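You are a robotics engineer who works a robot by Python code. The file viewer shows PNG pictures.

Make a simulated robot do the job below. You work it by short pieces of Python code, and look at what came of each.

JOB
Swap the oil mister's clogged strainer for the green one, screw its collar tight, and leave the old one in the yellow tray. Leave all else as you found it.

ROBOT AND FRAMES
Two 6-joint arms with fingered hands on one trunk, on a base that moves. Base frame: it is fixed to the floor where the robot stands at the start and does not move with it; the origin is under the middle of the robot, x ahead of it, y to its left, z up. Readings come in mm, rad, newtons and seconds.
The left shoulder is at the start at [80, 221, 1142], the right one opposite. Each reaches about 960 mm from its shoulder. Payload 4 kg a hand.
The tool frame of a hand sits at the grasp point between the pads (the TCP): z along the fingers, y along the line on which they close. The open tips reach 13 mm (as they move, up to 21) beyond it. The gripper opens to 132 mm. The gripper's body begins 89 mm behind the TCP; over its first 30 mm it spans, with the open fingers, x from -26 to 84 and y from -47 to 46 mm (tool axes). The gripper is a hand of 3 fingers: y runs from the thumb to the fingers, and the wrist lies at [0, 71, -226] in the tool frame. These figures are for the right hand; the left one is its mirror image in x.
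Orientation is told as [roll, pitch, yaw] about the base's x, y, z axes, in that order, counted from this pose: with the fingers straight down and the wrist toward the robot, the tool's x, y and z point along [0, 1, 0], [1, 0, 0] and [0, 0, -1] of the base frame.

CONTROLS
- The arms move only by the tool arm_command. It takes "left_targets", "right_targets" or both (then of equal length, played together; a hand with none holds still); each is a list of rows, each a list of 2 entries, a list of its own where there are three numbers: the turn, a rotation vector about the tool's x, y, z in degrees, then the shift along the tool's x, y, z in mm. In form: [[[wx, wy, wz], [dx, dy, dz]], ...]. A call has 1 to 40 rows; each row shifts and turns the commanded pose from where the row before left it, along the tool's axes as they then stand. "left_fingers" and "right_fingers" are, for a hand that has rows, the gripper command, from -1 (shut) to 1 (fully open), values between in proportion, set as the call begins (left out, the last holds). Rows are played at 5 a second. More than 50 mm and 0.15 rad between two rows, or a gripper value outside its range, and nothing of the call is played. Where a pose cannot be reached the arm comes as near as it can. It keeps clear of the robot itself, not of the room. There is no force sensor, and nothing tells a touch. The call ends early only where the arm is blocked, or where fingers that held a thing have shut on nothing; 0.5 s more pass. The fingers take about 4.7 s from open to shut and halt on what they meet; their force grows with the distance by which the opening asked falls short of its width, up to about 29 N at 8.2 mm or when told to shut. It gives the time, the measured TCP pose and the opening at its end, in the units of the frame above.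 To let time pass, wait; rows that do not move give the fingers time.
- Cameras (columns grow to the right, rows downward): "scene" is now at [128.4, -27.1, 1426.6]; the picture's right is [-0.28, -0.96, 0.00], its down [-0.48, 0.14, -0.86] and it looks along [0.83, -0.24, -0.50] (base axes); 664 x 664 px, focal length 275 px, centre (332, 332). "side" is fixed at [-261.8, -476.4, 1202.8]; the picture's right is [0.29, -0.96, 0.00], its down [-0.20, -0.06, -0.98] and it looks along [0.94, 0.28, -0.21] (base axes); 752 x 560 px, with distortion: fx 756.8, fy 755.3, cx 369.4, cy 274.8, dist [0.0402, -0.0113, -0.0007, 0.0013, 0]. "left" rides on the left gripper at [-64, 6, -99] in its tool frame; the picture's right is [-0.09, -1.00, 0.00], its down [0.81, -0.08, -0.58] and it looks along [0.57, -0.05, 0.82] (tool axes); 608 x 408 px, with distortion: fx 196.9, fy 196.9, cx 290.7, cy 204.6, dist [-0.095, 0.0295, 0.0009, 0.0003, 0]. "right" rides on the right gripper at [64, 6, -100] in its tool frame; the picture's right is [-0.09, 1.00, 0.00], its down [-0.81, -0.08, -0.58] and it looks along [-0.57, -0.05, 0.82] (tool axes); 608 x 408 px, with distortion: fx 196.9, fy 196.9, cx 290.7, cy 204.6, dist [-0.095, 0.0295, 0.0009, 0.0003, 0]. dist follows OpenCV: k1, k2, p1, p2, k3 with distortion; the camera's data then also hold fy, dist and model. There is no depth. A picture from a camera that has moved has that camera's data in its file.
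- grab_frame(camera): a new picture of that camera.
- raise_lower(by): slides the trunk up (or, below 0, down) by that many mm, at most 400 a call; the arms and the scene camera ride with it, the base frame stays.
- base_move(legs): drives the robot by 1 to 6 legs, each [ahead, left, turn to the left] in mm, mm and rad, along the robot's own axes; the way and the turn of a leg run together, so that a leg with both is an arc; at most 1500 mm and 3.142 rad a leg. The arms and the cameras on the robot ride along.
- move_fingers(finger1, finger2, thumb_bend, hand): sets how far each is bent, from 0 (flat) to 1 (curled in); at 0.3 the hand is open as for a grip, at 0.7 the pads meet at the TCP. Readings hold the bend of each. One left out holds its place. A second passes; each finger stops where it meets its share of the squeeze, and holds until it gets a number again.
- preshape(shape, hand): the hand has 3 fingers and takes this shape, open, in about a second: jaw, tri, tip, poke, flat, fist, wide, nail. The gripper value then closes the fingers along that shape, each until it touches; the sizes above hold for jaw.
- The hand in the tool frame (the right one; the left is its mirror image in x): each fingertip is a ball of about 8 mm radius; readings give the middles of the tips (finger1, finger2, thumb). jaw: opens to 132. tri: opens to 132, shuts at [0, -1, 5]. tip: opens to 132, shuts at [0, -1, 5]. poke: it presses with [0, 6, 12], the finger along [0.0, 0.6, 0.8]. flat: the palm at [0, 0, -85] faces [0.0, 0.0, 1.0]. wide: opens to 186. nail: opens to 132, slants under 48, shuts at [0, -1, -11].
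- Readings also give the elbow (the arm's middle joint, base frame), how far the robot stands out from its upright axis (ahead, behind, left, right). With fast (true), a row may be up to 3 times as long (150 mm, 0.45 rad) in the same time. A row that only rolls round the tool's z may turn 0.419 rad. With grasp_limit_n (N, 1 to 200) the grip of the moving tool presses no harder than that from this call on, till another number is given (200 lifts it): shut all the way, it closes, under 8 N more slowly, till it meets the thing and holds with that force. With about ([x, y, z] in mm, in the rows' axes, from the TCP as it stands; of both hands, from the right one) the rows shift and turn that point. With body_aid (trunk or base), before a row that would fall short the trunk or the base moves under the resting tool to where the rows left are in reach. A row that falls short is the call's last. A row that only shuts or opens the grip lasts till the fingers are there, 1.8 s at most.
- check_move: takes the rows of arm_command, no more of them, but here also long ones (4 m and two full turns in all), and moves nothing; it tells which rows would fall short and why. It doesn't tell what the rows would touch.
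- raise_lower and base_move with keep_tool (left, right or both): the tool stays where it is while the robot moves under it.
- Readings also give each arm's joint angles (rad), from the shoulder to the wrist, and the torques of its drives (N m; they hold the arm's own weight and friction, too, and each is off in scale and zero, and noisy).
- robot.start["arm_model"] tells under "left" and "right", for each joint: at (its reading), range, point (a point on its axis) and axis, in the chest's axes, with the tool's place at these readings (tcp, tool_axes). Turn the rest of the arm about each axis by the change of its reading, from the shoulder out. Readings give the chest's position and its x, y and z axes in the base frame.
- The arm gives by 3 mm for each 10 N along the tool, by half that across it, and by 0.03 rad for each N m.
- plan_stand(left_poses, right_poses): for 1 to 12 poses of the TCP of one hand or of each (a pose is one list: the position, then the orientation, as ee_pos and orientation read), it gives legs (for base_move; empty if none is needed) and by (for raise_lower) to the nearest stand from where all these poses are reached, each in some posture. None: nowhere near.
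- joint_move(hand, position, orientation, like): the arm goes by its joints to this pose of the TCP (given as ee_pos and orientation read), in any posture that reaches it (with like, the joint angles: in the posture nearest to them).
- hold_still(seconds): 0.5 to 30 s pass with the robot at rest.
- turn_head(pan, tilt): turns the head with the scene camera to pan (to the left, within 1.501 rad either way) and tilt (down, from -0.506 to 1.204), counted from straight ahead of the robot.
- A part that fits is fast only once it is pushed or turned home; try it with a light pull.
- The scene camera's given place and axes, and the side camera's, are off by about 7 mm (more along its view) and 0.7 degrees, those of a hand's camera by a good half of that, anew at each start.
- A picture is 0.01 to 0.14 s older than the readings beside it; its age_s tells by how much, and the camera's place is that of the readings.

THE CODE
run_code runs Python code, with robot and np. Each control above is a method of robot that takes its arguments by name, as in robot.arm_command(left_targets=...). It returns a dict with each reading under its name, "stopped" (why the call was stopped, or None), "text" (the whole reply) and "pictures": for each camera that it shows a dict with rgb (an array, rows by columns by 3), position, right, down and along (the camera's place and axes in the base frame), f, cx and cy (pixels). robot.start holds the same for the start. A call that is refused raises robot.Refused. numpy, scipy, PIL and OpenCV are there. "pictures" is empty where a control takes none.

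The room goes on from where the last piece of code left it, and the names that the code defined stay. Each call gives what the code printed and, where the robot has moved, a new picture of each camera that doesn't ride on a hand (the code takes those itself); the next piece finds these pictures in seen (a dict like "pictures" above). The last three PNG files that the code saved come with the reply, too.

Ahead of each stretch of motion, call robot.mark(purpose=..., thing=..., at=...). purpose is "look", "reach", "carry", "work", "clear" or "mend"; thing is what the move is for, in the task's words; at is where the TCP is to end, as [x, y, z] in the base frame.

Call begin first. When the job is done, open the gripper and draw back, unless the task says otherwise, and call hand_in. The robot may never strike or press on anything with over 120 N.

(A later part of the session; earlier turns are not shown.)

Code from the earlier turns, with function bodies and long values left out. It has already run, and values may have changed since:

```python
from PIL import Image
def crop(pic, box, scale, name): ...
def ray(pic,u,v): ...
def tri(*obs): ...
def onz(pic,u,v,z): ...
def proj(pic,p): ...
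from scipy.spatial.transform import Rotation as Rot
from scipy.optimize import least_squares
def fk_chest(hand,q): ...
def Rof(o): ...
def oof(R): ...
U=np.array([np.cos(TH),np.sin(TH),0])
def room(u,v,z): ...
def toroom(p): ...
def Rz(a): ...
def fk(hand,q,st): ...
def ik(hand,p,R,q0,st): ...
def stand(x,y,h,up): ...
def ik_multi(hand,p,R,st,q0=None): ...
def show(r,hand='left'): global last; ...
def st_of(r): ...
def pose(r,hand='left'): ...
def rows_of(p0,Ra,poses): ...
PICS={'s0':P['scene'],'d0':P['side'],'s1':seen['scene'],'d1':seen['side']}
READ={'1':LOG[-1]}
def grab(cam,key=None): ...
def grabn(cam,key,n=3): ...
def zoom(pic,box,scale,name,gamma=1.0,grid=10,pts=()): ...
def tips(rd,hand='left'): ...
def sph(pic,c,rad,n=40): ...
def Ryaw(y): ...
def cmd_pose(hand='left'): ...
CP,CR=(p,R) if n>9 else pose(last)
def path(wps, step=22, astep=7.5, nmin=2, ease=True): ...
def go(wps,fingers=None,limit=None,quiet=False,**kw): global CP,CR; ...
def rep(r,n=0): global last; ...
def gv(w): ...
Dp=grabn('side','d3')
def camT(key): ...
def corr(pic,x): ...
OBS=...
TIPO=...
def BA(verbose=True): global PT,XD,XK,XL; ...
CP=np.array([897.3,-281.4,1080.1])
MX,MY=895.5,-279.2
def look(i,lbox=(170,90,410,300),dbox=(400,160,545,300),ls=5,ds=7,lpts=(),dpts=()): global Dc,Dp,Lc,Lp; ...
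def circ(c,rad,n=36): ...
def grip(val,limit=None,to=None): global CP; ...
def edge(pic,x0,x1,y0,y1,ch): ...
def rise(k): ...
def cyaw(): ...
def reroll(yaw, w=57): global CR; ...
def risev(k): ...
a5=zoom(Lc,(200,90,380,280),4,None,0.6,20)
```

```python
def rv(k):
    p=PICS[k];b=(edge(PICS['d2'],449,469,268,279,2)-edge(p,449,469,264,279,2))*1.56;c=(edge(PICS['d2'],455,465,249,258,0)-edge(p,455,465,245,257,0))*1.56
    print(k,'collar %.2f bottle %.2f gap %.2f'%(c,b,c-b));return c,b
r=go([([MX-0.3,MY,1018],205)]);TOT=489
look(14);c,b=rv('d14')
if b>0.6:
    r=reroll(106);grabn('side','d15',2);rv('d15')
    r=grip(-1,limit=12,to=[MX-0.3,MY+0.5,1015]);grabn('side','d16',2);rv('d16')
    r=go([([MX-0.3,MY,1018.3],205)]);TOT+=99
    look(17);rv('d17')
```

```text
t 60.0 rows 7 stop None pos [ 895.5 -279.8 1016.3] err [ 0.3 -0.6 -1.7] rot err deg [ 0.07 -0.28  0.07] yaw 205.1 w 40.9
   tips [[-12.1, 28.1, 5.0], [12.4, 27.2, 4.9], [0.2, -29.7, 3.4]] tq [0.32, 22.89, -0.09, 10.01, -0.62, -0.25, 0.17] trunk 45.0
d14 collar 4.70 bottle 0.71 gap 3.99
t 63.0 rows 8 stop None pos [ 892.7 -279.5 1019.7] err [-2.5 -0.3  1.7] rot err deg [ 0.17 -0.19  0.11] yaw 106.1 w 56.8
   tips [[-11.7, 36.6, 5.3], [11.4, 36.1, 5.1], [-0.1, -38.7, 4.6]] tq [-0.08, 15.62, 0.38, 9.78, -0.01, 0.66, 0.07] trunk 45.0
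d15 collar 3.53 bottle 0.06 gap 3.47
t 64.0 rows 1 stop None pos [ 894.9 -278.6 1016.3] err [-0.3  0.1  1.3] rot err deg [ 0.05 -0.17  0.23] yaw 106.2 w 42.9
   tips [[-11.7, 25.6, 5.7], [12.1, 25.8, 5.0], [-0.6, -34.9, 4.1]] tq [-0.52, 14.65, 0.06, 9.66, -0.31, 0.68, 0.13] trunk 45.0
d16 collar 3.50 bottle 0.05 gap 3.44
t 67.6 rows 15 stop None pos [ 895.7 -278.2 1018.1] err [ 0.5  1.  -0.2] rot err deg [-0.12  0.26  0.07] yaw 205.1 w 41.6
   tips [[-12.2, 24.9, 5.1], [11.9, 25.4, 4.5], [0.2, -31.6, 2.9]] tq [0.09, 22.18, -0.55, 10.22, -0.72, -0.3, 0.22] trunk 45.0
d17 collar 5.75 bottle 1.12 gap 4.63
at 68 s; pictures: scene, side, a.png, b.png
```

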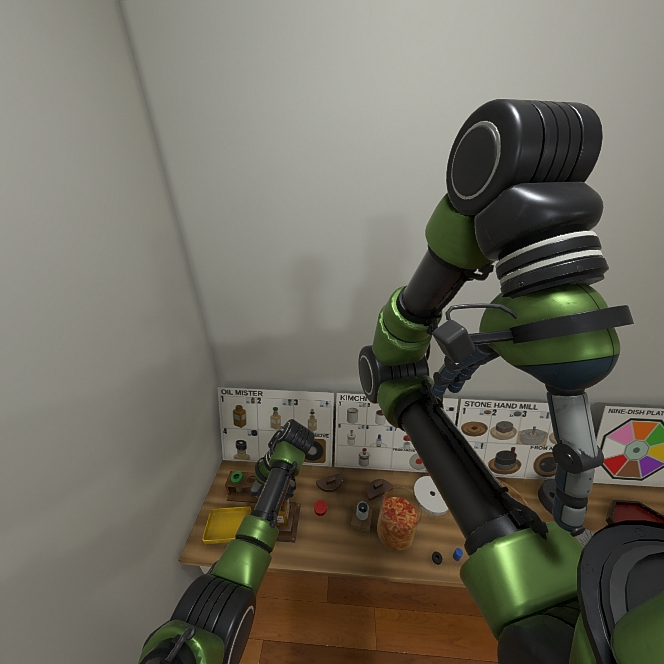

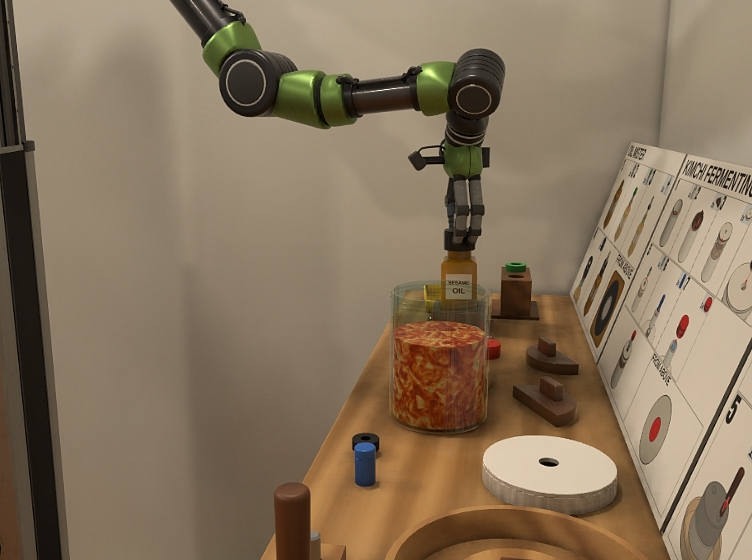

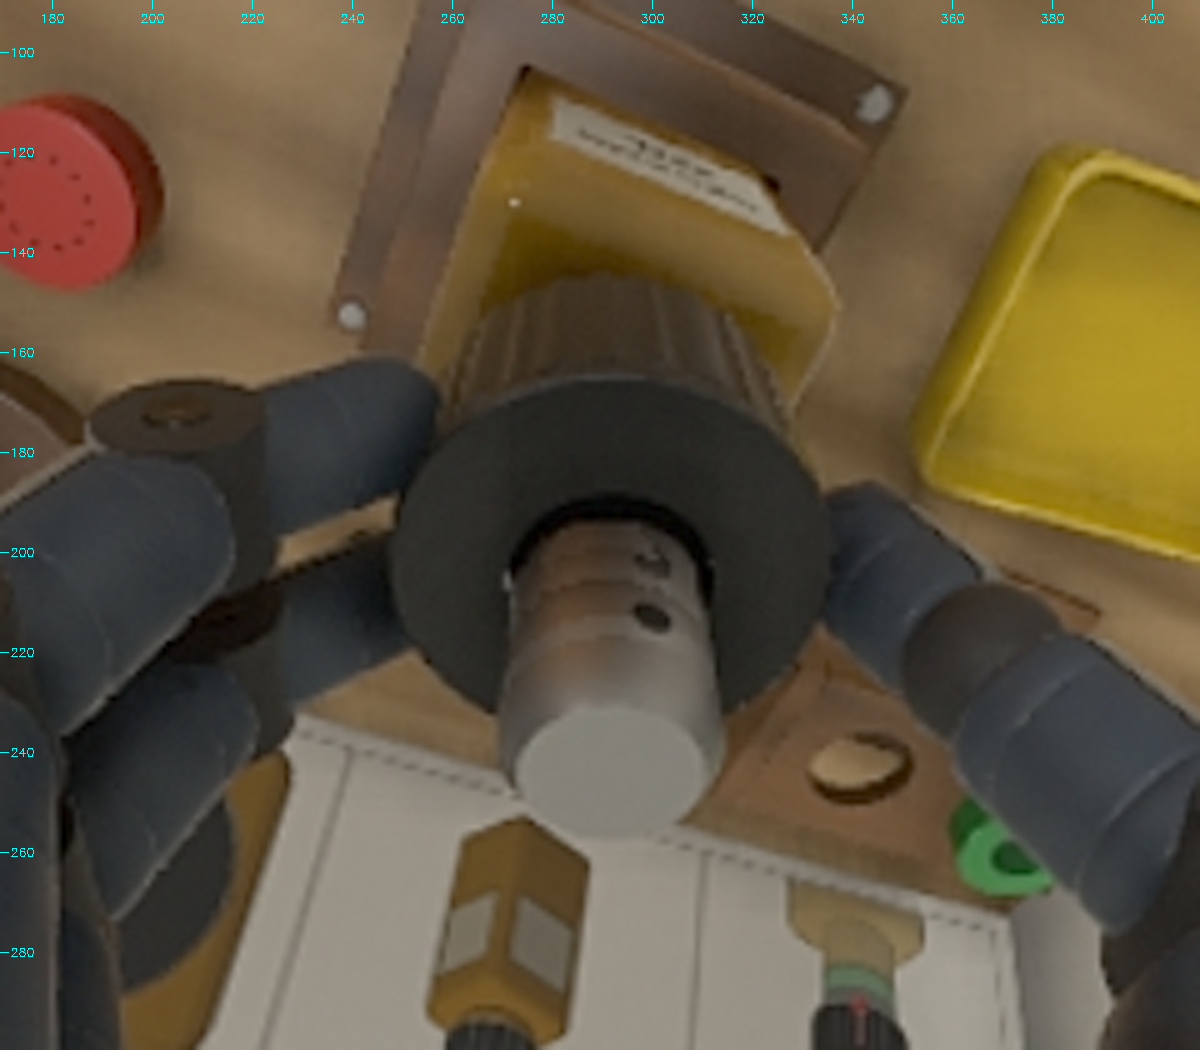

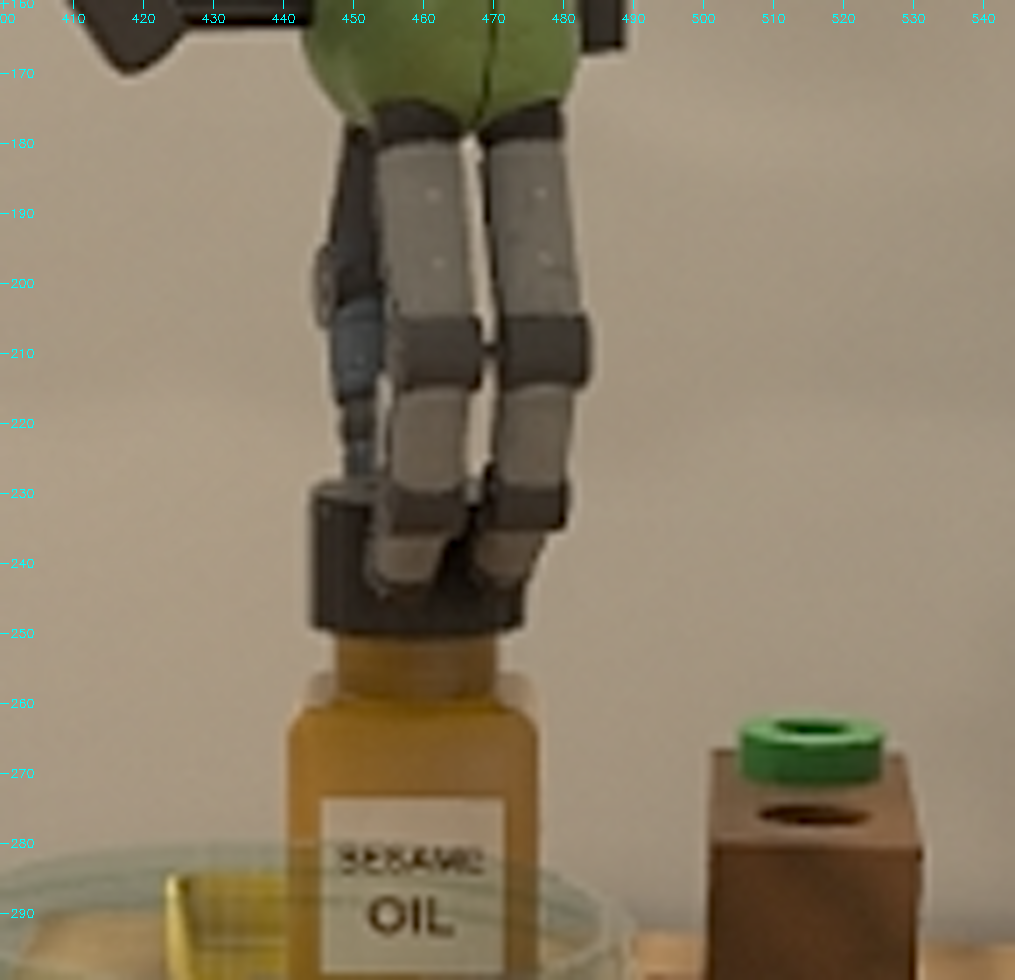

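```python
r=reroll(106);look(18);c,b=rv('d18')
if c-b>3.95:
    r=grip(-1,limit=12,to=[MX-0.3,MY+0.3,1015.3]);grabn('side','d19',2);rv('d19')
    r=go([([MX-0.6,MY,1019.5],205)]);TOT+=99
    look(20);rv('d20')
```

```text
t 70.6 rows 8 stop None pos [ 894.8 -279.2 1018.7] err [-0.4  0.   0.4] rot err deg [ 0.28 -0.34  0.11] yaw 106.1 w 56.9
   tips [[-11.4, 36.2, 5.6], [12.0, 35.6, 5.2], [-0.2, -38.6, 4.0]] tq [0.0, 15.72, -0.23, 10.17, 0.0, 0.62, 0.09] trunk 45.0
d18 collar 4.63 bottle 0.04 gap 4.59
t 71.6 rows 1 stop None pos [ 895.  -277.3 1014.8] err [-0.2  1.6 -0.5] rot err deg [ 0.27 -0.1   0.23] yaw 106.2 w 44.3
   tips [[-12.4, 26.2, 5.4], [12.3, 25.8, 4.3], [-0.3, -34.4, 3.5]] tq [-0.82, 14.55, 0.26, 9.92, -0.23, 0.74, 0.16] trunk 45.0
d19 collar 4.70 bottle 0.03 gap 4.67
t 75.1 rows 15 stop None pos [ 894.  -279.6 1019.3] err [-0.9 -0.4 -0.2] rot err deg [ 0.03  0.2  -0.21] yaw 204.8 w 41.5
   tips [[-11.9, 25.5, 5.3], [12.3, 24.6, 5.1], [0.2, -32.8, 4.0]] tq [-0.05, 22.47, 0.11, 9.63, -0.74, -0.27, 0.21] trunk 45.0
d20 collar 8.13 bottle 2.84 gap 5.30
at 75 s; pictures: scene, side, a.png, b.png
```

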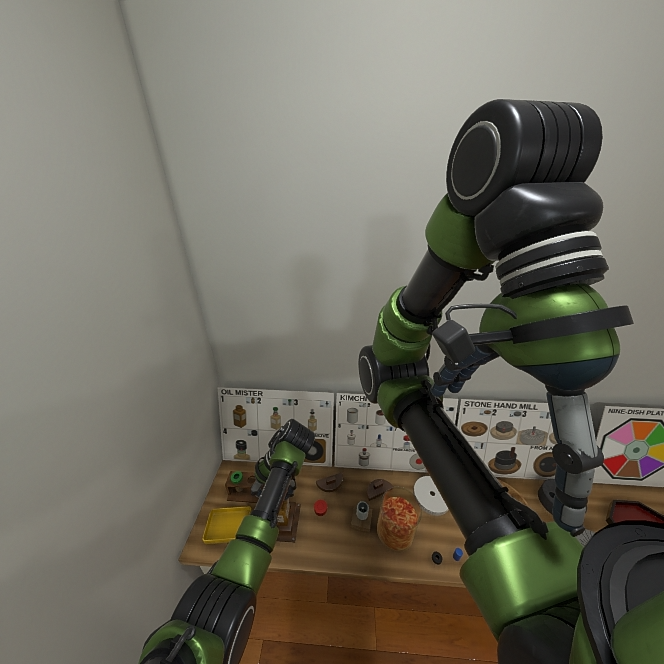

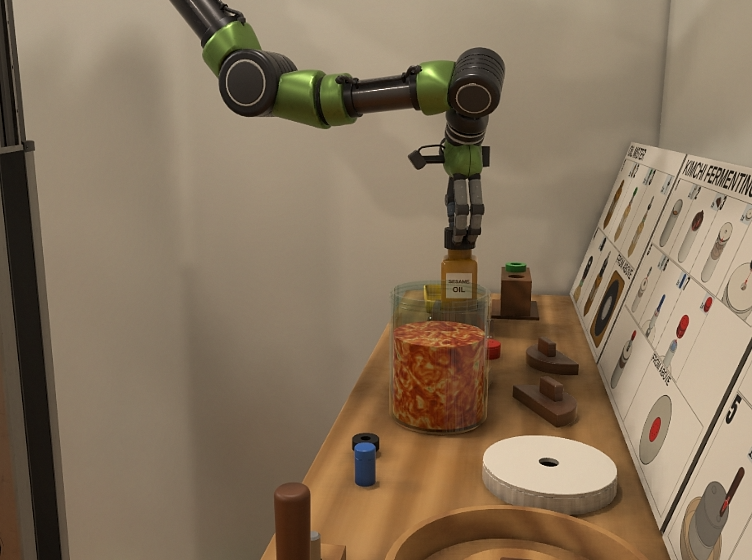

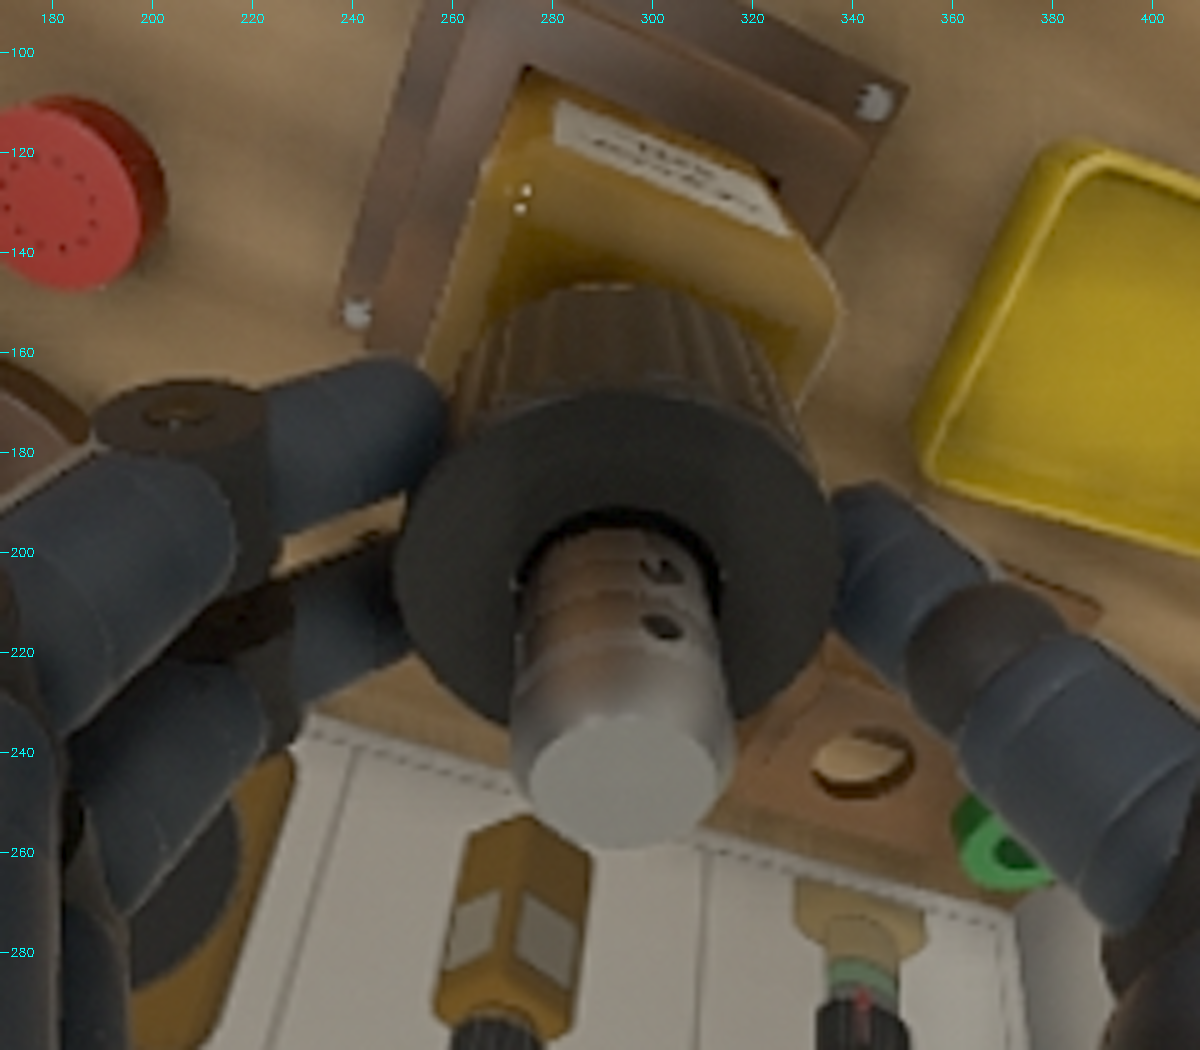

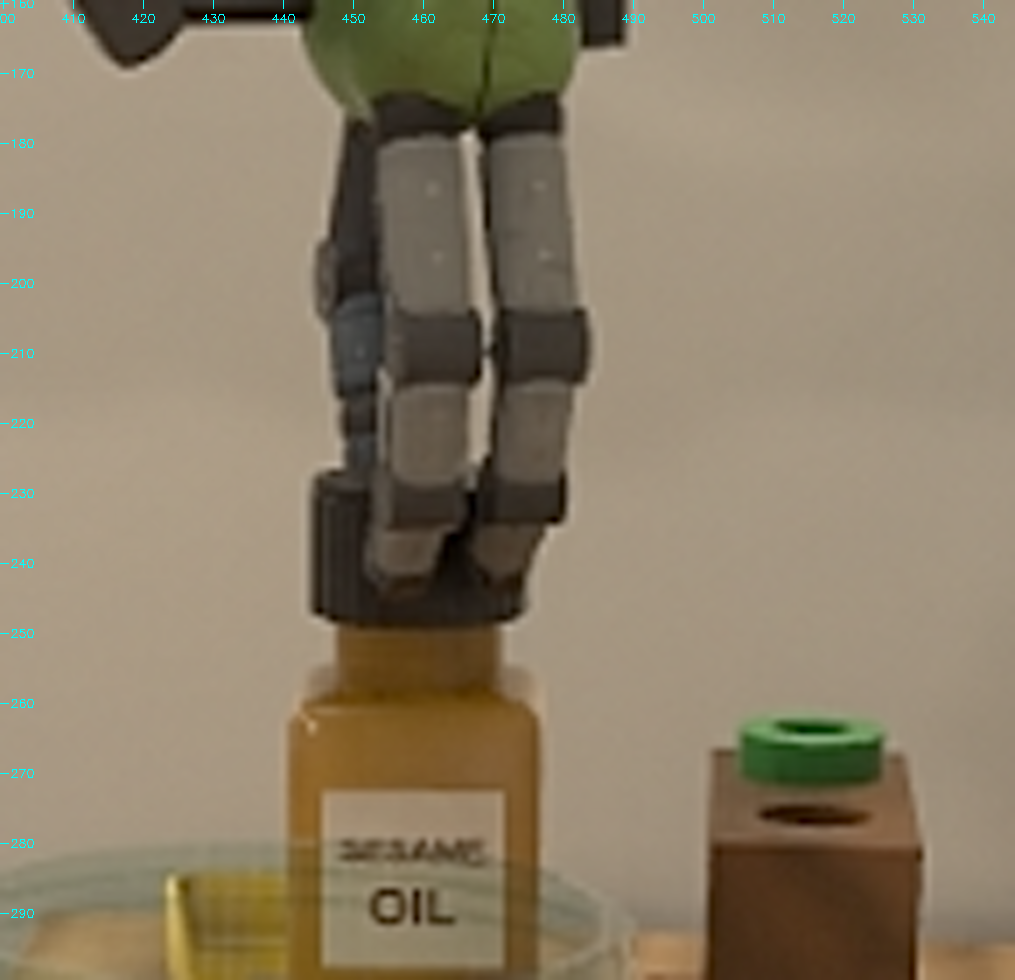

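```python
def reroll(yaw,w=57,dz=0):
    global CR,CP
    d=cyaw()-yaw;n=int(np.ceil(abs(d)/20))+1;ws=np.ones(n);ws[0]=ws[-1]=0.5
    rows=([[[0,0,0],[0,0,-dz]]] if dz else [])+[[[0,0,0],[0,0,0]]]*(3 if dz else 1)+[[[0,0,float(d*x/ws.sum())],[0,0,0]] for x in ws]
    c=robot.check_move(left_targets=rows)
    if 'every row is in reach' not in c['text']: raise RuntimeError(c['text'])
    r=robot.arm_command(left_targets=rows,left_fingers=gv(w));CR=CR@Rot.from_rotvec([0,0,np.radians(d)]).as_matrix();CP=CP+[0,0,dz];rep(r,len(rows));return r
robot.mark(purpose='work',thing="oil mister's collar",at=[MX,MY,1020])
r=reroll(106,dz=-3);look(21);c,b=rv('d21')
if c-b>4.95:
    r=grip(-1,limit=12);grabn('side','d22',2);rv('d22')
    r=go([([MX-0.6,MY,1020.8],205)]);TOT+=99
    look(23);rv('d23')
```

```text
t 77.7 rows 10 stop None pos [ 895.2 -276.3 1015.8] err [ 0.3  2.9 -0.7] rot err deg [-0.06 -0.2  -0.  ] yaw 106.0 w 57.5
   tips [[-11.6, 36.2, 5.2], [11.9, 36.5, 5.2], [-0.1, -38.1, 3.9]] tq [-0.1, 14.61, 0.16, 10.01, -0.1, 0.79, 0.12] trunk 45.0
d21 collar 5.32 bottle 0.03 gap 5.29
t 79.5 rows 1 stop None pos [ 895.4 -276.1 1015.3] err [ 0.5  3.1 -1.2] rot err deg [ 0.03 -0.11  0.11] yaw 106.1 w 40.7
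   tips [[-12.0, 23.4, 4.4], [11.8, 22.5, 5.2], [-0.8, -32.9, 3.7]] tq [-0.23, 16.28, 0.02, 10.02, -0.15, 0.74, 0.12] trunk 45.0
d22 collar 5.38 bottle 0.04 gap 5.34
t 83.0 rows 15 stop None pos [ 894.6 -278.4 1020.9] err [-0.3  0.8  0.1] rot err deg [ 0.34  0.09 -0.04] yaw 205.0 w 40.7
   tips [[-12.0, 23.4, 4.4], [11.8, 22.5, 5.2], [-0.8, -32.9, 3.7]] tq [-0.15, 19.36, -0.03, 8.35, -0.4, -0.29, 0.03] trunk 45.0
d23 collar 11.60 bottle 1.61 gap 10.00
at 83 s; pictures: scene, side, a.png, b.png
```

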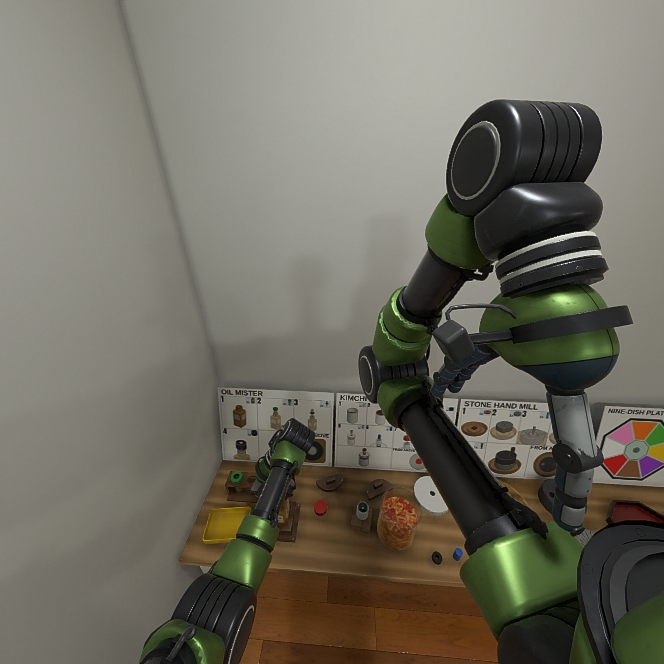

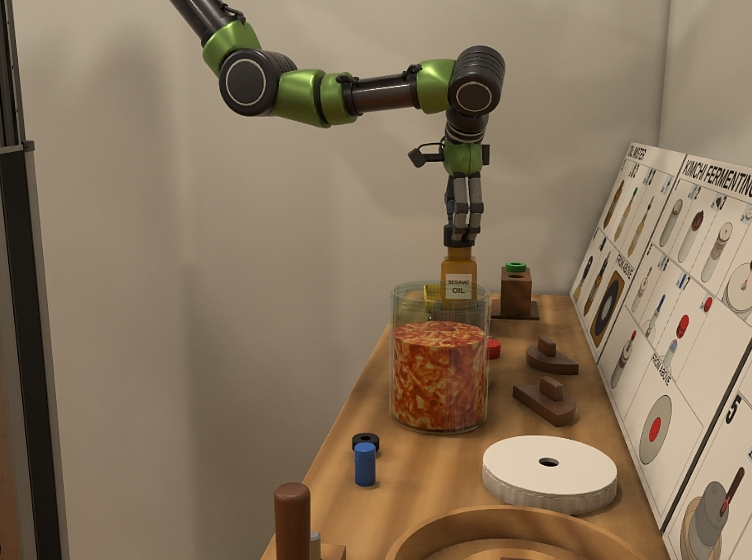

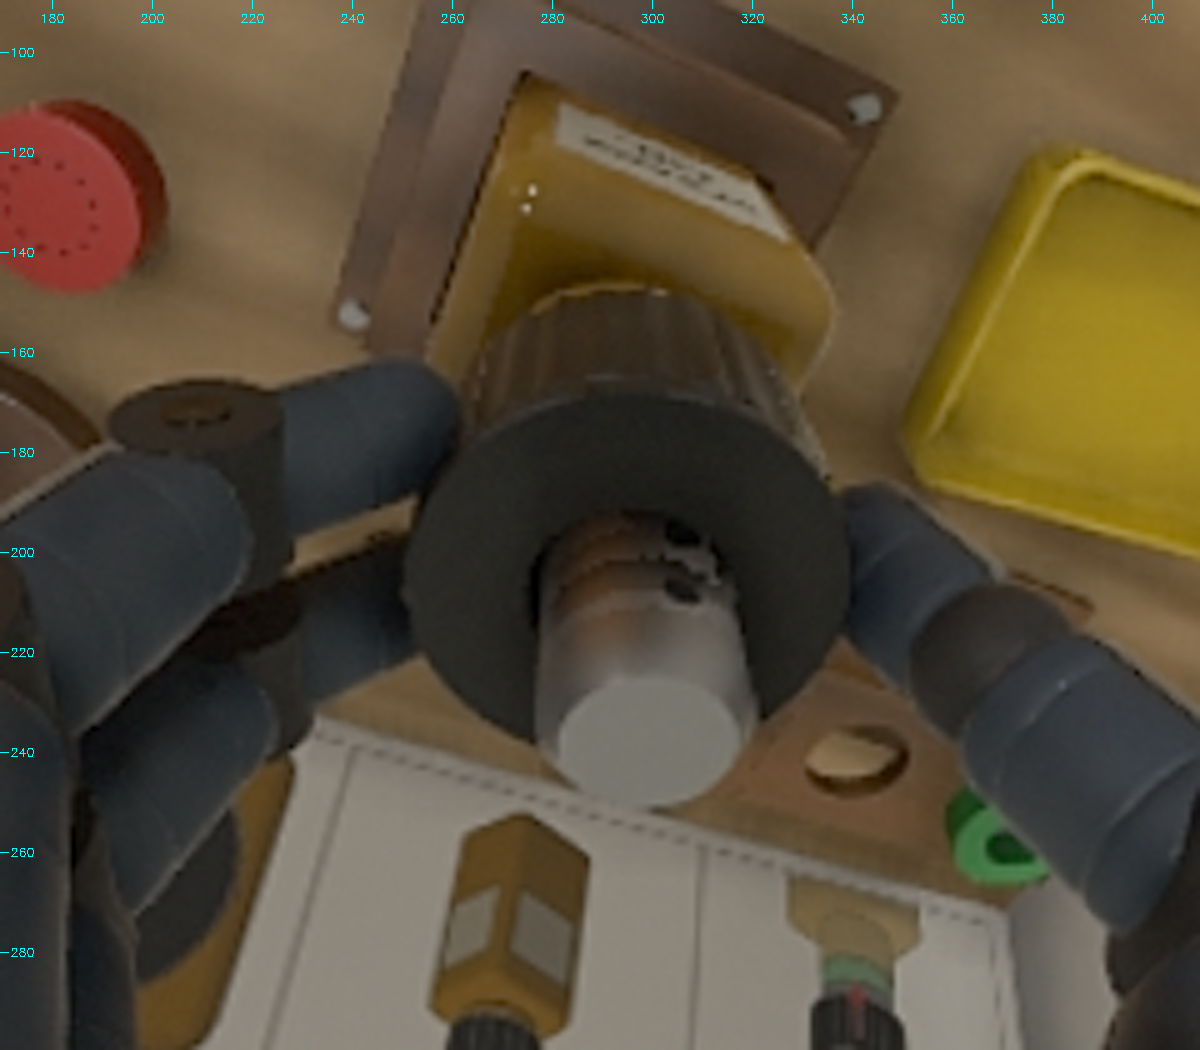

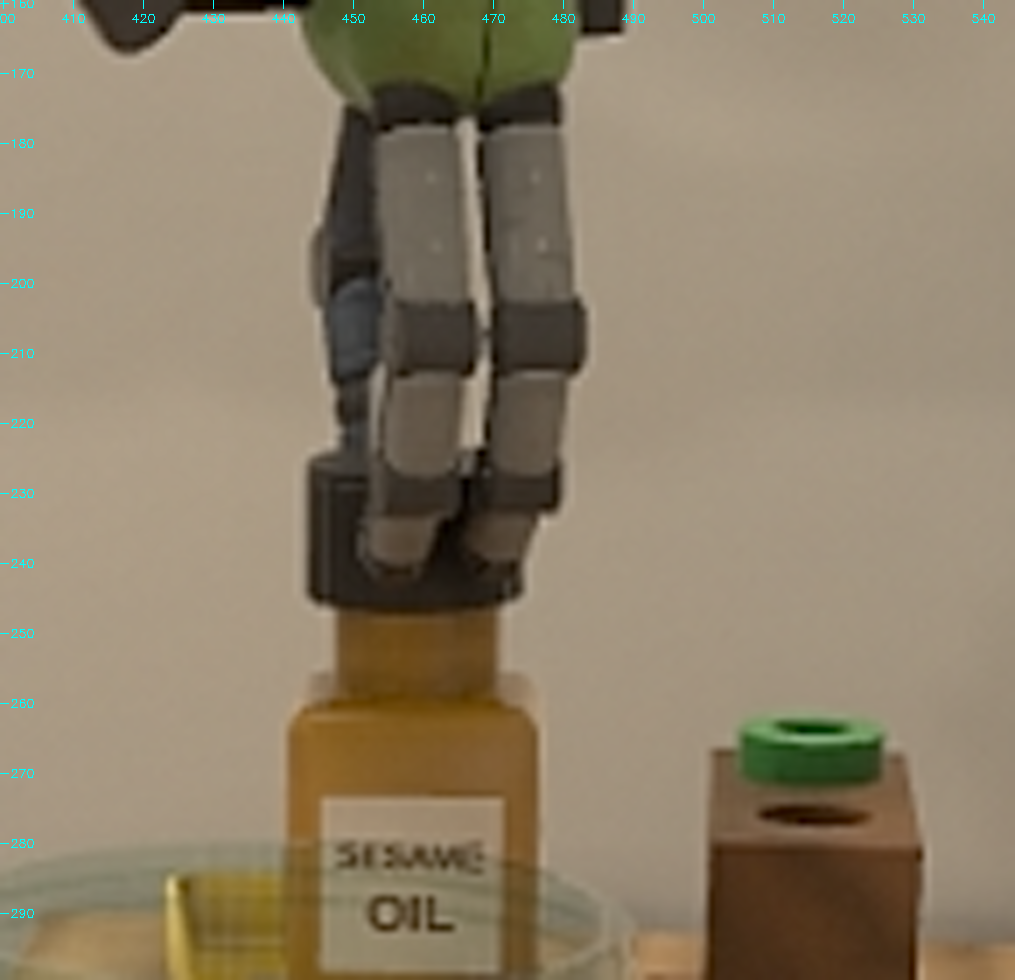

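```python
from scipy.ndimage import map_coordinates, gaussian_filter
ks=[k for k in PICS if k[0]=='l']
cp=np.mean([camT(k)[0] for k in ks],0);cR=np.mean([camT(k)[1] for k in ks],0);print(cp,len(ks))
def toolcam(pic):
    o=dict(pic);o['position']=cp;o['right'],o['down'],o['along']=cR.T;return corr(o,XL)
def edgepts(cam,c,rad,angs,win=3.0):
    im=gaussian_filter(cam['rgb'].astype(float)**0.7,(0.6,0.6,0));out=[]
    for a in np.radians(angs):
        e=np.array([np.cos(a),np.sin(a),0]);t=np.array([-e[1],e[0],0])
        p=proj(cam,c+rad*e);tt=proj(cam,c+rad*e+0.1*t)-p;n=np.array([tt[1],-tt[0]]);n/=np.linalg.norm(n)
        s=np.arange(-win,win+.01,0.1);xy=p+s[:,None]*n
        v=np.stack([map_coordinates(im[...,k],[xy[:,1],xy[:,0]],order=3) for k in range(3)],1)
        g=np.linalg.norm(np.gradient(v,axis=0),axis=1);i=g.argmax()
        if 1<i<len(s)-2: out.append((a,xy[i],n))
    return out
def fitc(cam,c,rad,angs=np.arange(0,360,12),free='xy',win=3.0):
    x=np.r_[np.array(c,float),rad];idx=['xyzr'.index(k) for k in free]
    for w in (win,2.0):
        E=edgepts(cam,x[:3],x[3],angs,w)
        def f(y):
            xx=x.copy();xx[idx]=y
            return np.array([(proj(cam,xx[:3]+xx[3]*np.array([np.cos(a),np.sin(a),0]))-p)@n for a,p,n in E])
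        s=least_squares(f,x[idx],loss='cauchy',f_scale=0.3);x[idx]=s.x
    return x,np.median(np.abs(s.fun)).round(2),len(E)
for k,uv in (('l4',(290.7,199.3)),('l21',(295,204)),('l23',(295.1,204.5))):
    T=toolcam(PICS[k]);c=onz(T,*uv,-9)
    x,e,n=fitc(T,c,23.8,np.arange(50,311,8),'xyz');print(k,c,x.round(2),e,n)
    p,R=pose(READ[k]);print('   world',(p+R@x[:3]).round(1))
zoom(T,(200,120,380,280),6,'a.png',0.6,20,pts=[circ(x[:3],x[3])]);
```

```text
[-64.33943019   5.97395751 -99.44419152] 18
l4 [-5.  -0.6 -9. ] [ -5.57  -0.28 -11.64  23.8 ] 0.7 29
   world [ 898.9 -278.  1023.1]
l21 [-2.2 -3.1 -9. ] [ -1.98  -3.07 -11.23  23.8 ] 0.62 29
   world [ 897.9 -278.7 1027. ]
l23 [-1.9 -3.2 -9. ] [ -0.79  -3.22 -11.43  23.8 ] 0.25 29
   world [ 897.2 -276.4 1032.3]
at 83 s; pictures: a.png
```

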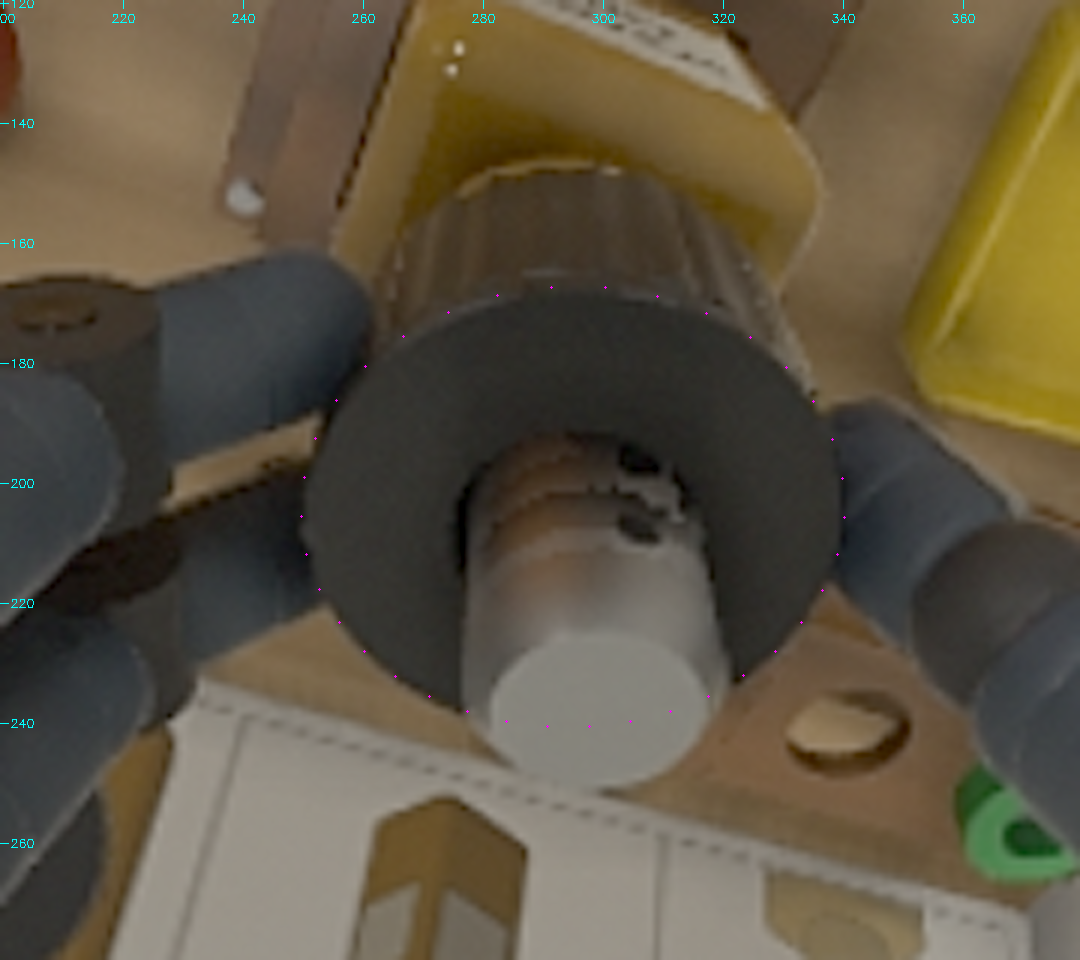

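```python
AX=np.array([895.3,-279.3])
def tcp_for(xy,z,yaw,off): 
    o=Ryaw(yaw)@np.array([off[0],off[1],0]);return ([xy[0]-o[0],xy[1]-o[1],z],yaw)
off=(-1,-3.2)
robot.mark(purpose='carry',thing="oil mister's collar",at=[761,-249,881])
r=go([tcp_for(AX,1024,205,off),tcp_for(AX,1034,205,off),tcp_for(AX,1054,197,off)],step=7)
look(24)
```

```text
t 84.7 rows 6 stop None pos [ 893.2 -280.7 1053.6] err [ 0.7  0.5 -0.4] rot err deg [ 0.36 -0.01 -0.06] yaw 196.9 w 40.7
   tips [[-12.0, 23.4, 4.4], [11.8, 22.5, 5.2], [-0.8, -32.9, 3.7]] tq [-0.95, 19.13, 0.62, 9.17, -0.51, 0.22, 0.14] trunk 45.0
at 85 s; pictures: scene, side, a.png, b.png
```

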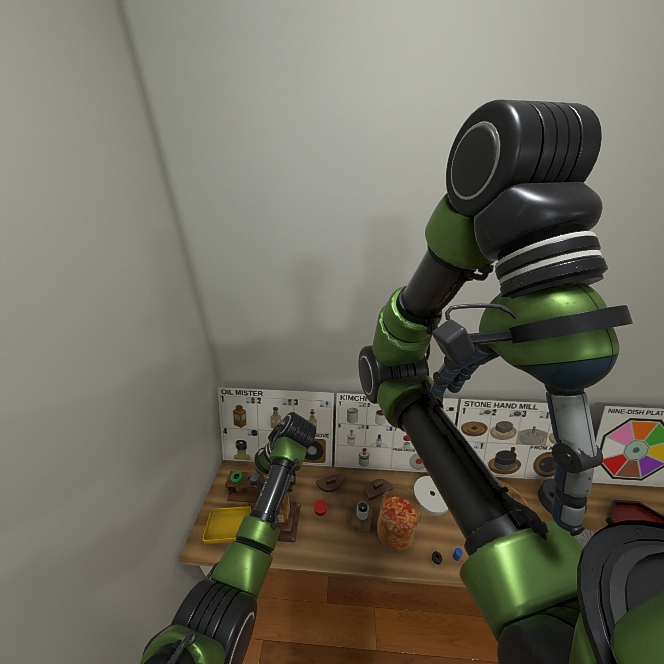

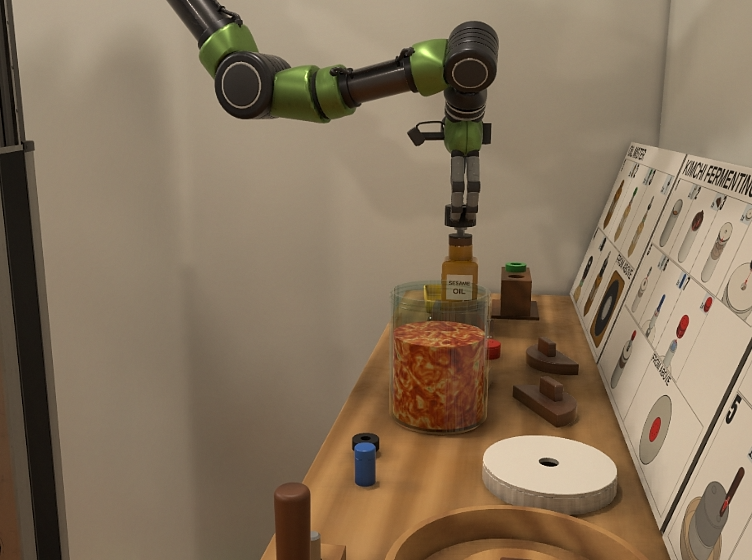

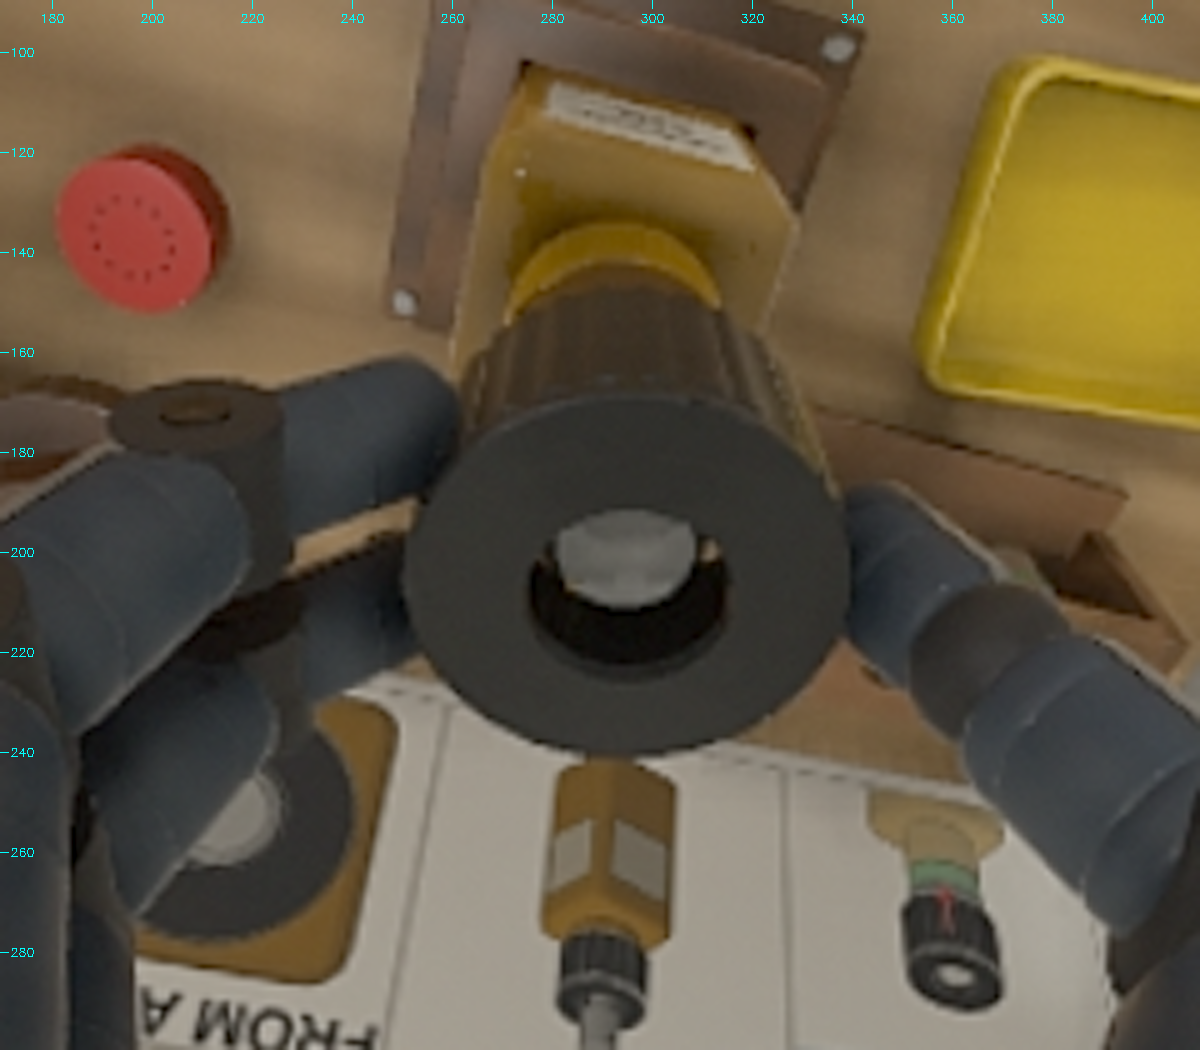

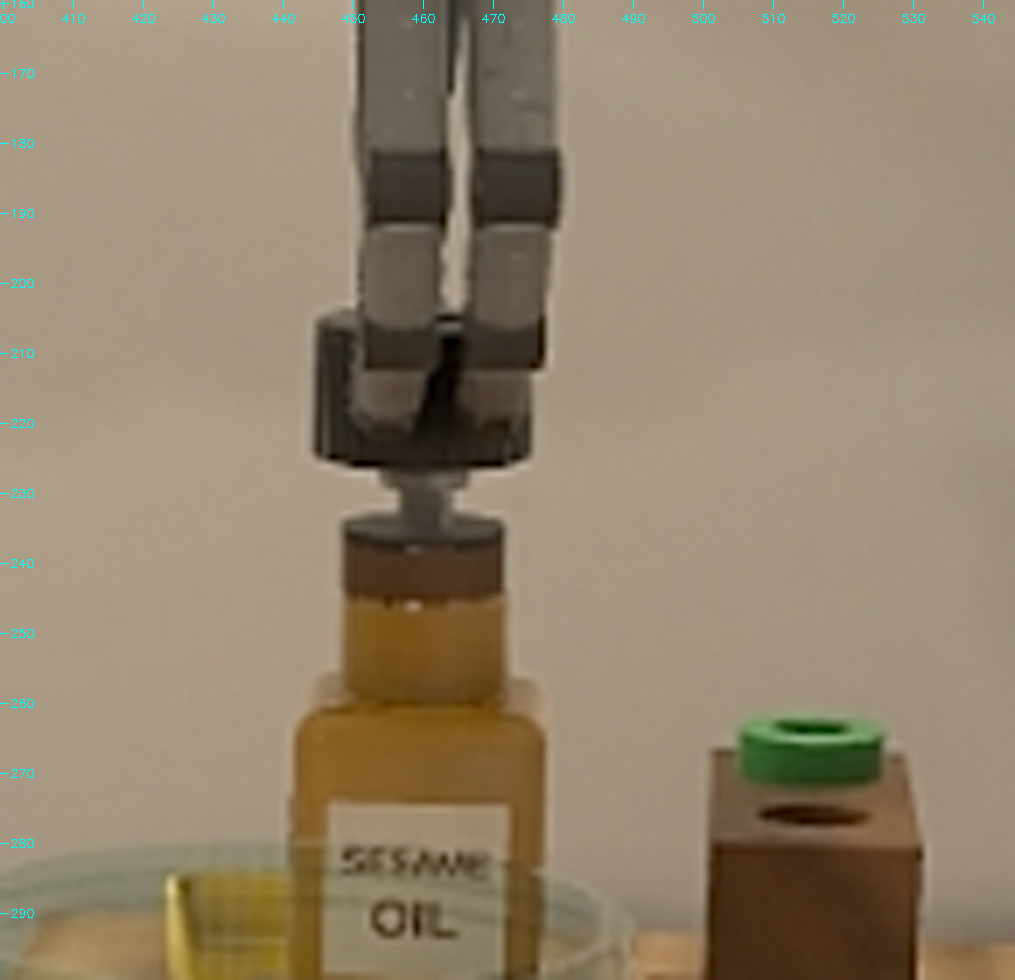

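```python
def blob(pic,uv,kind,win=7):
    u,v=uv;x0,y0=int(round(u))-win,int(round(v))-win
    if x0<0 or y0<0 or x0+2*win+1>608 or y0+2*win+1>408: return None
    a=pic['rgb'][y0:y0+2*win+1,x0:x0+2*win+1].astype(float);b=a[...,2]
    bg=np.median(b);mx=b.max()
    if mx-bg<18: return None
    from scipy.ndimage import label
    lab,n=label(b>bg+0.4*(mx-bg));i=lab[np.unravel_index(b.argmax(),b.shape)];m=lab==i
    if m.sum()<6 or m.sum()>45 or m[0].any() or m[-1].any() or m[:,0].any() or m[:,-1].any(): return None
    w=np.minimum(b-bg-0.4*(mx-bg),0.3*(mx-bg))*m;yy,xx=np.mgrid[:2*win+1,:2*win+1]
    return (x0+(w*xx).sum()/w.sum(),y0+(w*yy).sum()/w.sum())
LM={k:PT[k].copy() for k in 'ABC'};LM['D']=LM['A']+LM['C']-LM['B']
def detect(k):
    cam=corr(PICS[k],XL);o={}
    for n in 'ABCD':
        b=blob(cam,proj(cam,LM[n]),0)
        if b and np.linalg.norm(b-proj(cam,LM[n]))<3.5: o[n]=b
    for n,rad in (('red',18.5),('hole',13.5)):
        uv=proj(cam,PT[n])
        if not(20<uv[0]<588 and 20<uv[1]<388): continue
        try: x,e,m=fitc(cam,PT[n],rad,free='xyr')
        except Exception: continue
        if m>=24 and e<0.35 and abs(x[3]-rad)<1.6 and np.linalg.norm(x[:3]-PT[n])<4: o[n]=tuple(proj(cam,x[:3]))
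    return o
DET={k:detect(k) for k in PICS if k[0]=='l'}
for k in DET: print(k,list(DET[k]),end='; ')
for n in ('top','green','rk1','rk2','rb','hc','hc2','ctop'):
    for k,uv in OBS[n].items():
        if k[0]=='l': DET[k][n]=uv
DET['l4']['top']=(291.3,250);DET['l4']['ctop']=(290.7,201.3)
def handprior(k):
    c=PICS[k];Rc=np.array([c['right'],c['down'],c['along']]).T
    R1=Rot.from_matrix(Rc@cR.T);p1=c['position']-R1.as_matrix()@cp;p2,R2=pose(READ[k])
    return (p1+p2)/2,Rot.concatenate([R1,Rot.from_matrix(R2)]).mean().as_matrix()
def camat(pic,p,R,xl):
    o=dict(pic);o['position']=p+R@cp;o['right'],o['down'],o['along']=(R@cR).T;return corr(o,xl)
def BA2():
    global XL,XD,PT,HP
    lk=list(DET);names=sorted({n for k in lk for n in DET[k]});pri={k:handprior(k) for k in lk}
    P0=dict(PT);P0.setdefault('D',LM['D'])
    def un(x):
        H={k:(pri[k][0]+x[12+6*i:15+6*i],Rot.from_rotvec(x[15+6*i:18+6*i]).as_matrix()@pri[k][1]) for i,k in enumerate(lk)}
        return H,dict(zip(names,x[12+6*len(lk):].reshape(-1,3)))
    def f(x):
        H,X=un(x);res=[x[:3]/[2.5,2.5,3.5],x[3:6]/0.005,x[6:9]/[5,5,8],x[9:12]/0.009,(x[12:12+6*len(lk)].reshape(-1,6)/[.6,.6,.6,.002,.002,.002]).ravel()]
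        d=corr(PICS['d0'],x[6:12])
        for k in lk:
            if DET[k]:
                cam=camat(PICS[k],*H[k],x[:6]);ns=list(DET[k])
                res.append(((proj(cam,np.array([X[n] for n in ns]))-np.array([DET[k][n] for n in ns]))/np.array([0.2 if n in 'ABCD' else 0.5 for n in ns])[:,None]).ravel())
        for n in OBS:
            if 'd2' in OBS[n]: res.append((proj(d,X[n])-OBS[n]['d2'])/0.4)
        for k,uv in TIPO.items():
            if k[0]=='d': res.append(((proj(d,tips(READ[k]))-uv)/1.0).ravel())
            else: res.append(((proj(camat(PICS[k],np.zeros(3),np.eye(3),x[:6]),np.array(READ[k]['left_fingertips']))-uv)/2.5).ravel())
        res.append((X['top']-X['ctop'])[:2]/0.5);res.append(np.diff([X[n][2] for n in 'ABCD'])/0.1)
        return np.concatenate(res)
    s=least_squares(f,np.r_[XL,XD,np.zeros(6*len(lk)),np.array([P0[n] for n in names]).ravel()],loss='soft_l1',x_scale='jac',max_nfev=25)
    HP,PT=un(s.x);XL=s.x[:6];XD=s.x[6:12];sd=np.sqrt(np.diag(np.linalg.inv(s.jac.T@s.jac)))
    print('\ncost',s.cost,len(s.fun),'XL',XL.round(4),sd[:6].round(4),'\nXD',XD.round(4))
    for n,e in zip(names,sd[12+6*len(lk):].reshape(-1,3)): print(n,PT[n].round(1),e.round(1))
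BA2()
for n in 'ABCD': LM[n]=PT[n]
print('holder centre',np.mean([PT[n] for n in 'ABCD'],0))
for k in HP: print(k,HP[k][0].round(1),READ[k]['left_ee_pos'])
```

```text
l2 ['A', 'B', 'C']; l3 ['A', 'B', 'C', 'hole']; l4 ['A', 'B', 'C', 'hole']; l5 ['A', 'B', 'C', 'hole']; l6 ['A', 'B', 'D']; l9 ['A', 'B', 'D']; lu0 ['A', 'B', 'D']; lu1 ['A', 'B', 'D']; l10 ['A', 'B', 'D', 'hole']; l11 ['A', 'B', 'C', 'hole']; l12 ['A', 'B', 'C', 'hole']; l13 ['A', 'B', 'C']; l14 ['A', 'B', 'D', 'hole']; l17 ['A', 'B', 'D']; l18 ['A', 'B', 'C', 'hole']; l20 ['A', 'B', 'D', 'hole']; l21 ['A', 'B', 'C', 'hole']; l23 ['A', 'B', 'D', 'hole']; l24 ['A', 'B', 'D']; 
cost 33.62089780640062 339 XL [ 0.8168 -1.3434  4.7185 -0.0029  0.0047  0.0023] [0.6728 0.6158 0.9215 0.0023 0.0033 0.0035] 
XD [ 0.8689 -0.4627 -8.9732 -0.0019  0.0041  0.0023]
A [ 841.8 -237.8  869.4] [0.4 0.4 1.3]
B [ 938.1 -225.9  869.4] [0.4 0.4 1.3]
C [ 950.3 -322.5  869.4] [0.5 0.4 1.3]
D [ 853.6 -334.2  869.4] [0.4 0.5 1.3]
ctop [ 896.6 -279.9 1019.3] [0.6 0.5 0.9]
green [1072.3 -349.1  941.1] [1.4 1.  1.3]
hc [ 943.6 -218.8  865.1] [0.7 0.7 3.3]
hc2 [ 956.9 -326.7  867.6] [0.8 1.6 4.8]
hole [1021.5 -355.7  929.8] [0.9 0.7 1.1]
rb [ 983.4 -321.4  862.4] [0.9 1.5 4.7]
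rk1 [ 992.2 -383.5  929.9] [0.9 0.8 1.2]
rk2 [1100.9 -320.6  928.8] [1.5 1.  1.4]
top [ 896.4 -279.9 1052.8] [0.6 0.5 0.8]
holder centre [ 895.94841916 -280.08718889  869.38031519]
l2 [ 905.9 -192.9 1131.7] [905.7, -193.2, 1131.7]
l3 [ 899.9 -279.3 1079.9] [900.1, -279.2, 1080.4]
l4 [ 893.4 -279.7 1011.8] [893.5, -279.5, 1011.5]
l5 [ 893.8 -279.1 1011.9] [893.1, -280.1, 1012.4]
l6 [ 895.1 -279.9 1012.8] [894.5, -279.8, 1012.6]
l9 [ 894.9 -279.  1012.6] [894.5, -279.5, 1013.0]
lu0 [ 894.5 -279.4 1014.3] [893.6, -280.2, 1014.2]
lu1 [ 895.4 -278.7 1015.8] [895.2, -278.3, 1015.4]
l10 [ 895.1 -279.2 1019.3] [894.9, -278.5, 1019.4]
l11 [ 895.7 -280.  1014.7] [895.6, -280.9, 1015.2]
l12 [ 895.6 -280.3 1014.5] [895.4, -281.1, 1015.1]
l13 [ 894.3 -279.2 1017.8] [894.2, -278.9, 1016.8]
l14 [ 895.1 -279.5 1016.7] [895.5, -279.8, 1016.3]
l17 [ 895.2 -279.  1017.7] [895.7, -278.2, 1018.1]
l18 [ 894.7 -279.  1018.8] [894.8, -279.2, 1018.7]
l20 [ 894.5 -279.5 1019.2] [894.0, -279.6, 1019.3]
l21 [ 894.5 -276.9 1016.3] [895.2, -276.3, 1015.8]
l23 [ 894.6 -278.4 1021.8] [894.6, -278.4, 1020.9]
l24 [ 892.4 -279.9 1053.7] [893.2, -280.7, 1053.6]
at 85 s; pictures: none, as the robot has not moved
```

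```python
Dc=corr(PICS['d24'],XD)
def onu(cam,u,v,p):
    o,d=ray(cam,u,v);return (o+d*((np.array(p)-o)@U)/(d@U)).round(1)
print('rack foot',onu(Dc,515,319,PT['rk1']),onu(Dc,515,315.7,PT['rk1']),onu(Dc,515,280.3,PT['rk1']))
AX=np.array([895.9,-279.9]);fr=np.r_[AX,0]-18*U
print('neck top',onu(Dc,460,245,fr),'strainer top',onu(Dc,460,237.7,fr),'flange top',onu(Dc,460,236,fr),'head bottom',onu(Dc,460,229.6,np.r_[AX,0]-10*U))
TZ=onu(Dc,515,319,PT['rk1'])[2]
COL=np.array([761,-247.])
r=go([tcp_for(AX,1081,188,off),([868,-275,1092],180),([795,-258,1065],168),([765,-248,990],165),([COL[0],COL[1],892],165)],step=26)
look(25,lbox=(150,60,450,300),ls=4,dbox=(380,190,560,350),ds=6)
```

```text
rack foot [ 989.6 -360.1  861.7] [ 989.6 -359.9  867.5] [ 989.3 -357.6  928.9]
neck top [ 878.1 -282.5 1004.1] strainer top [ 878.  -282.2 1015.5] flange top [ 878.  -282.2 1018.2] head bottom [ 885.9 -280.6 1026.9]
t 88.3 rows 14 stop None pos [ 759.4 -245.9  890.9] err [-1.6  1.1 -1.1] rot err deg [ 0.09  0.1  -0.16] yaw 164.8 w 40.7
   tips [[-12.0, 23.4, 4.4], [11.8, 22.5, 5.2], [-0.8, -32.9, 3.7]] tq [0.06, 18.21, 0.44, 7.99, -0.54, 0.08, 0.17] trunk 45.0
at 88 s; pictures: scene, side, a.png, b.png
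```

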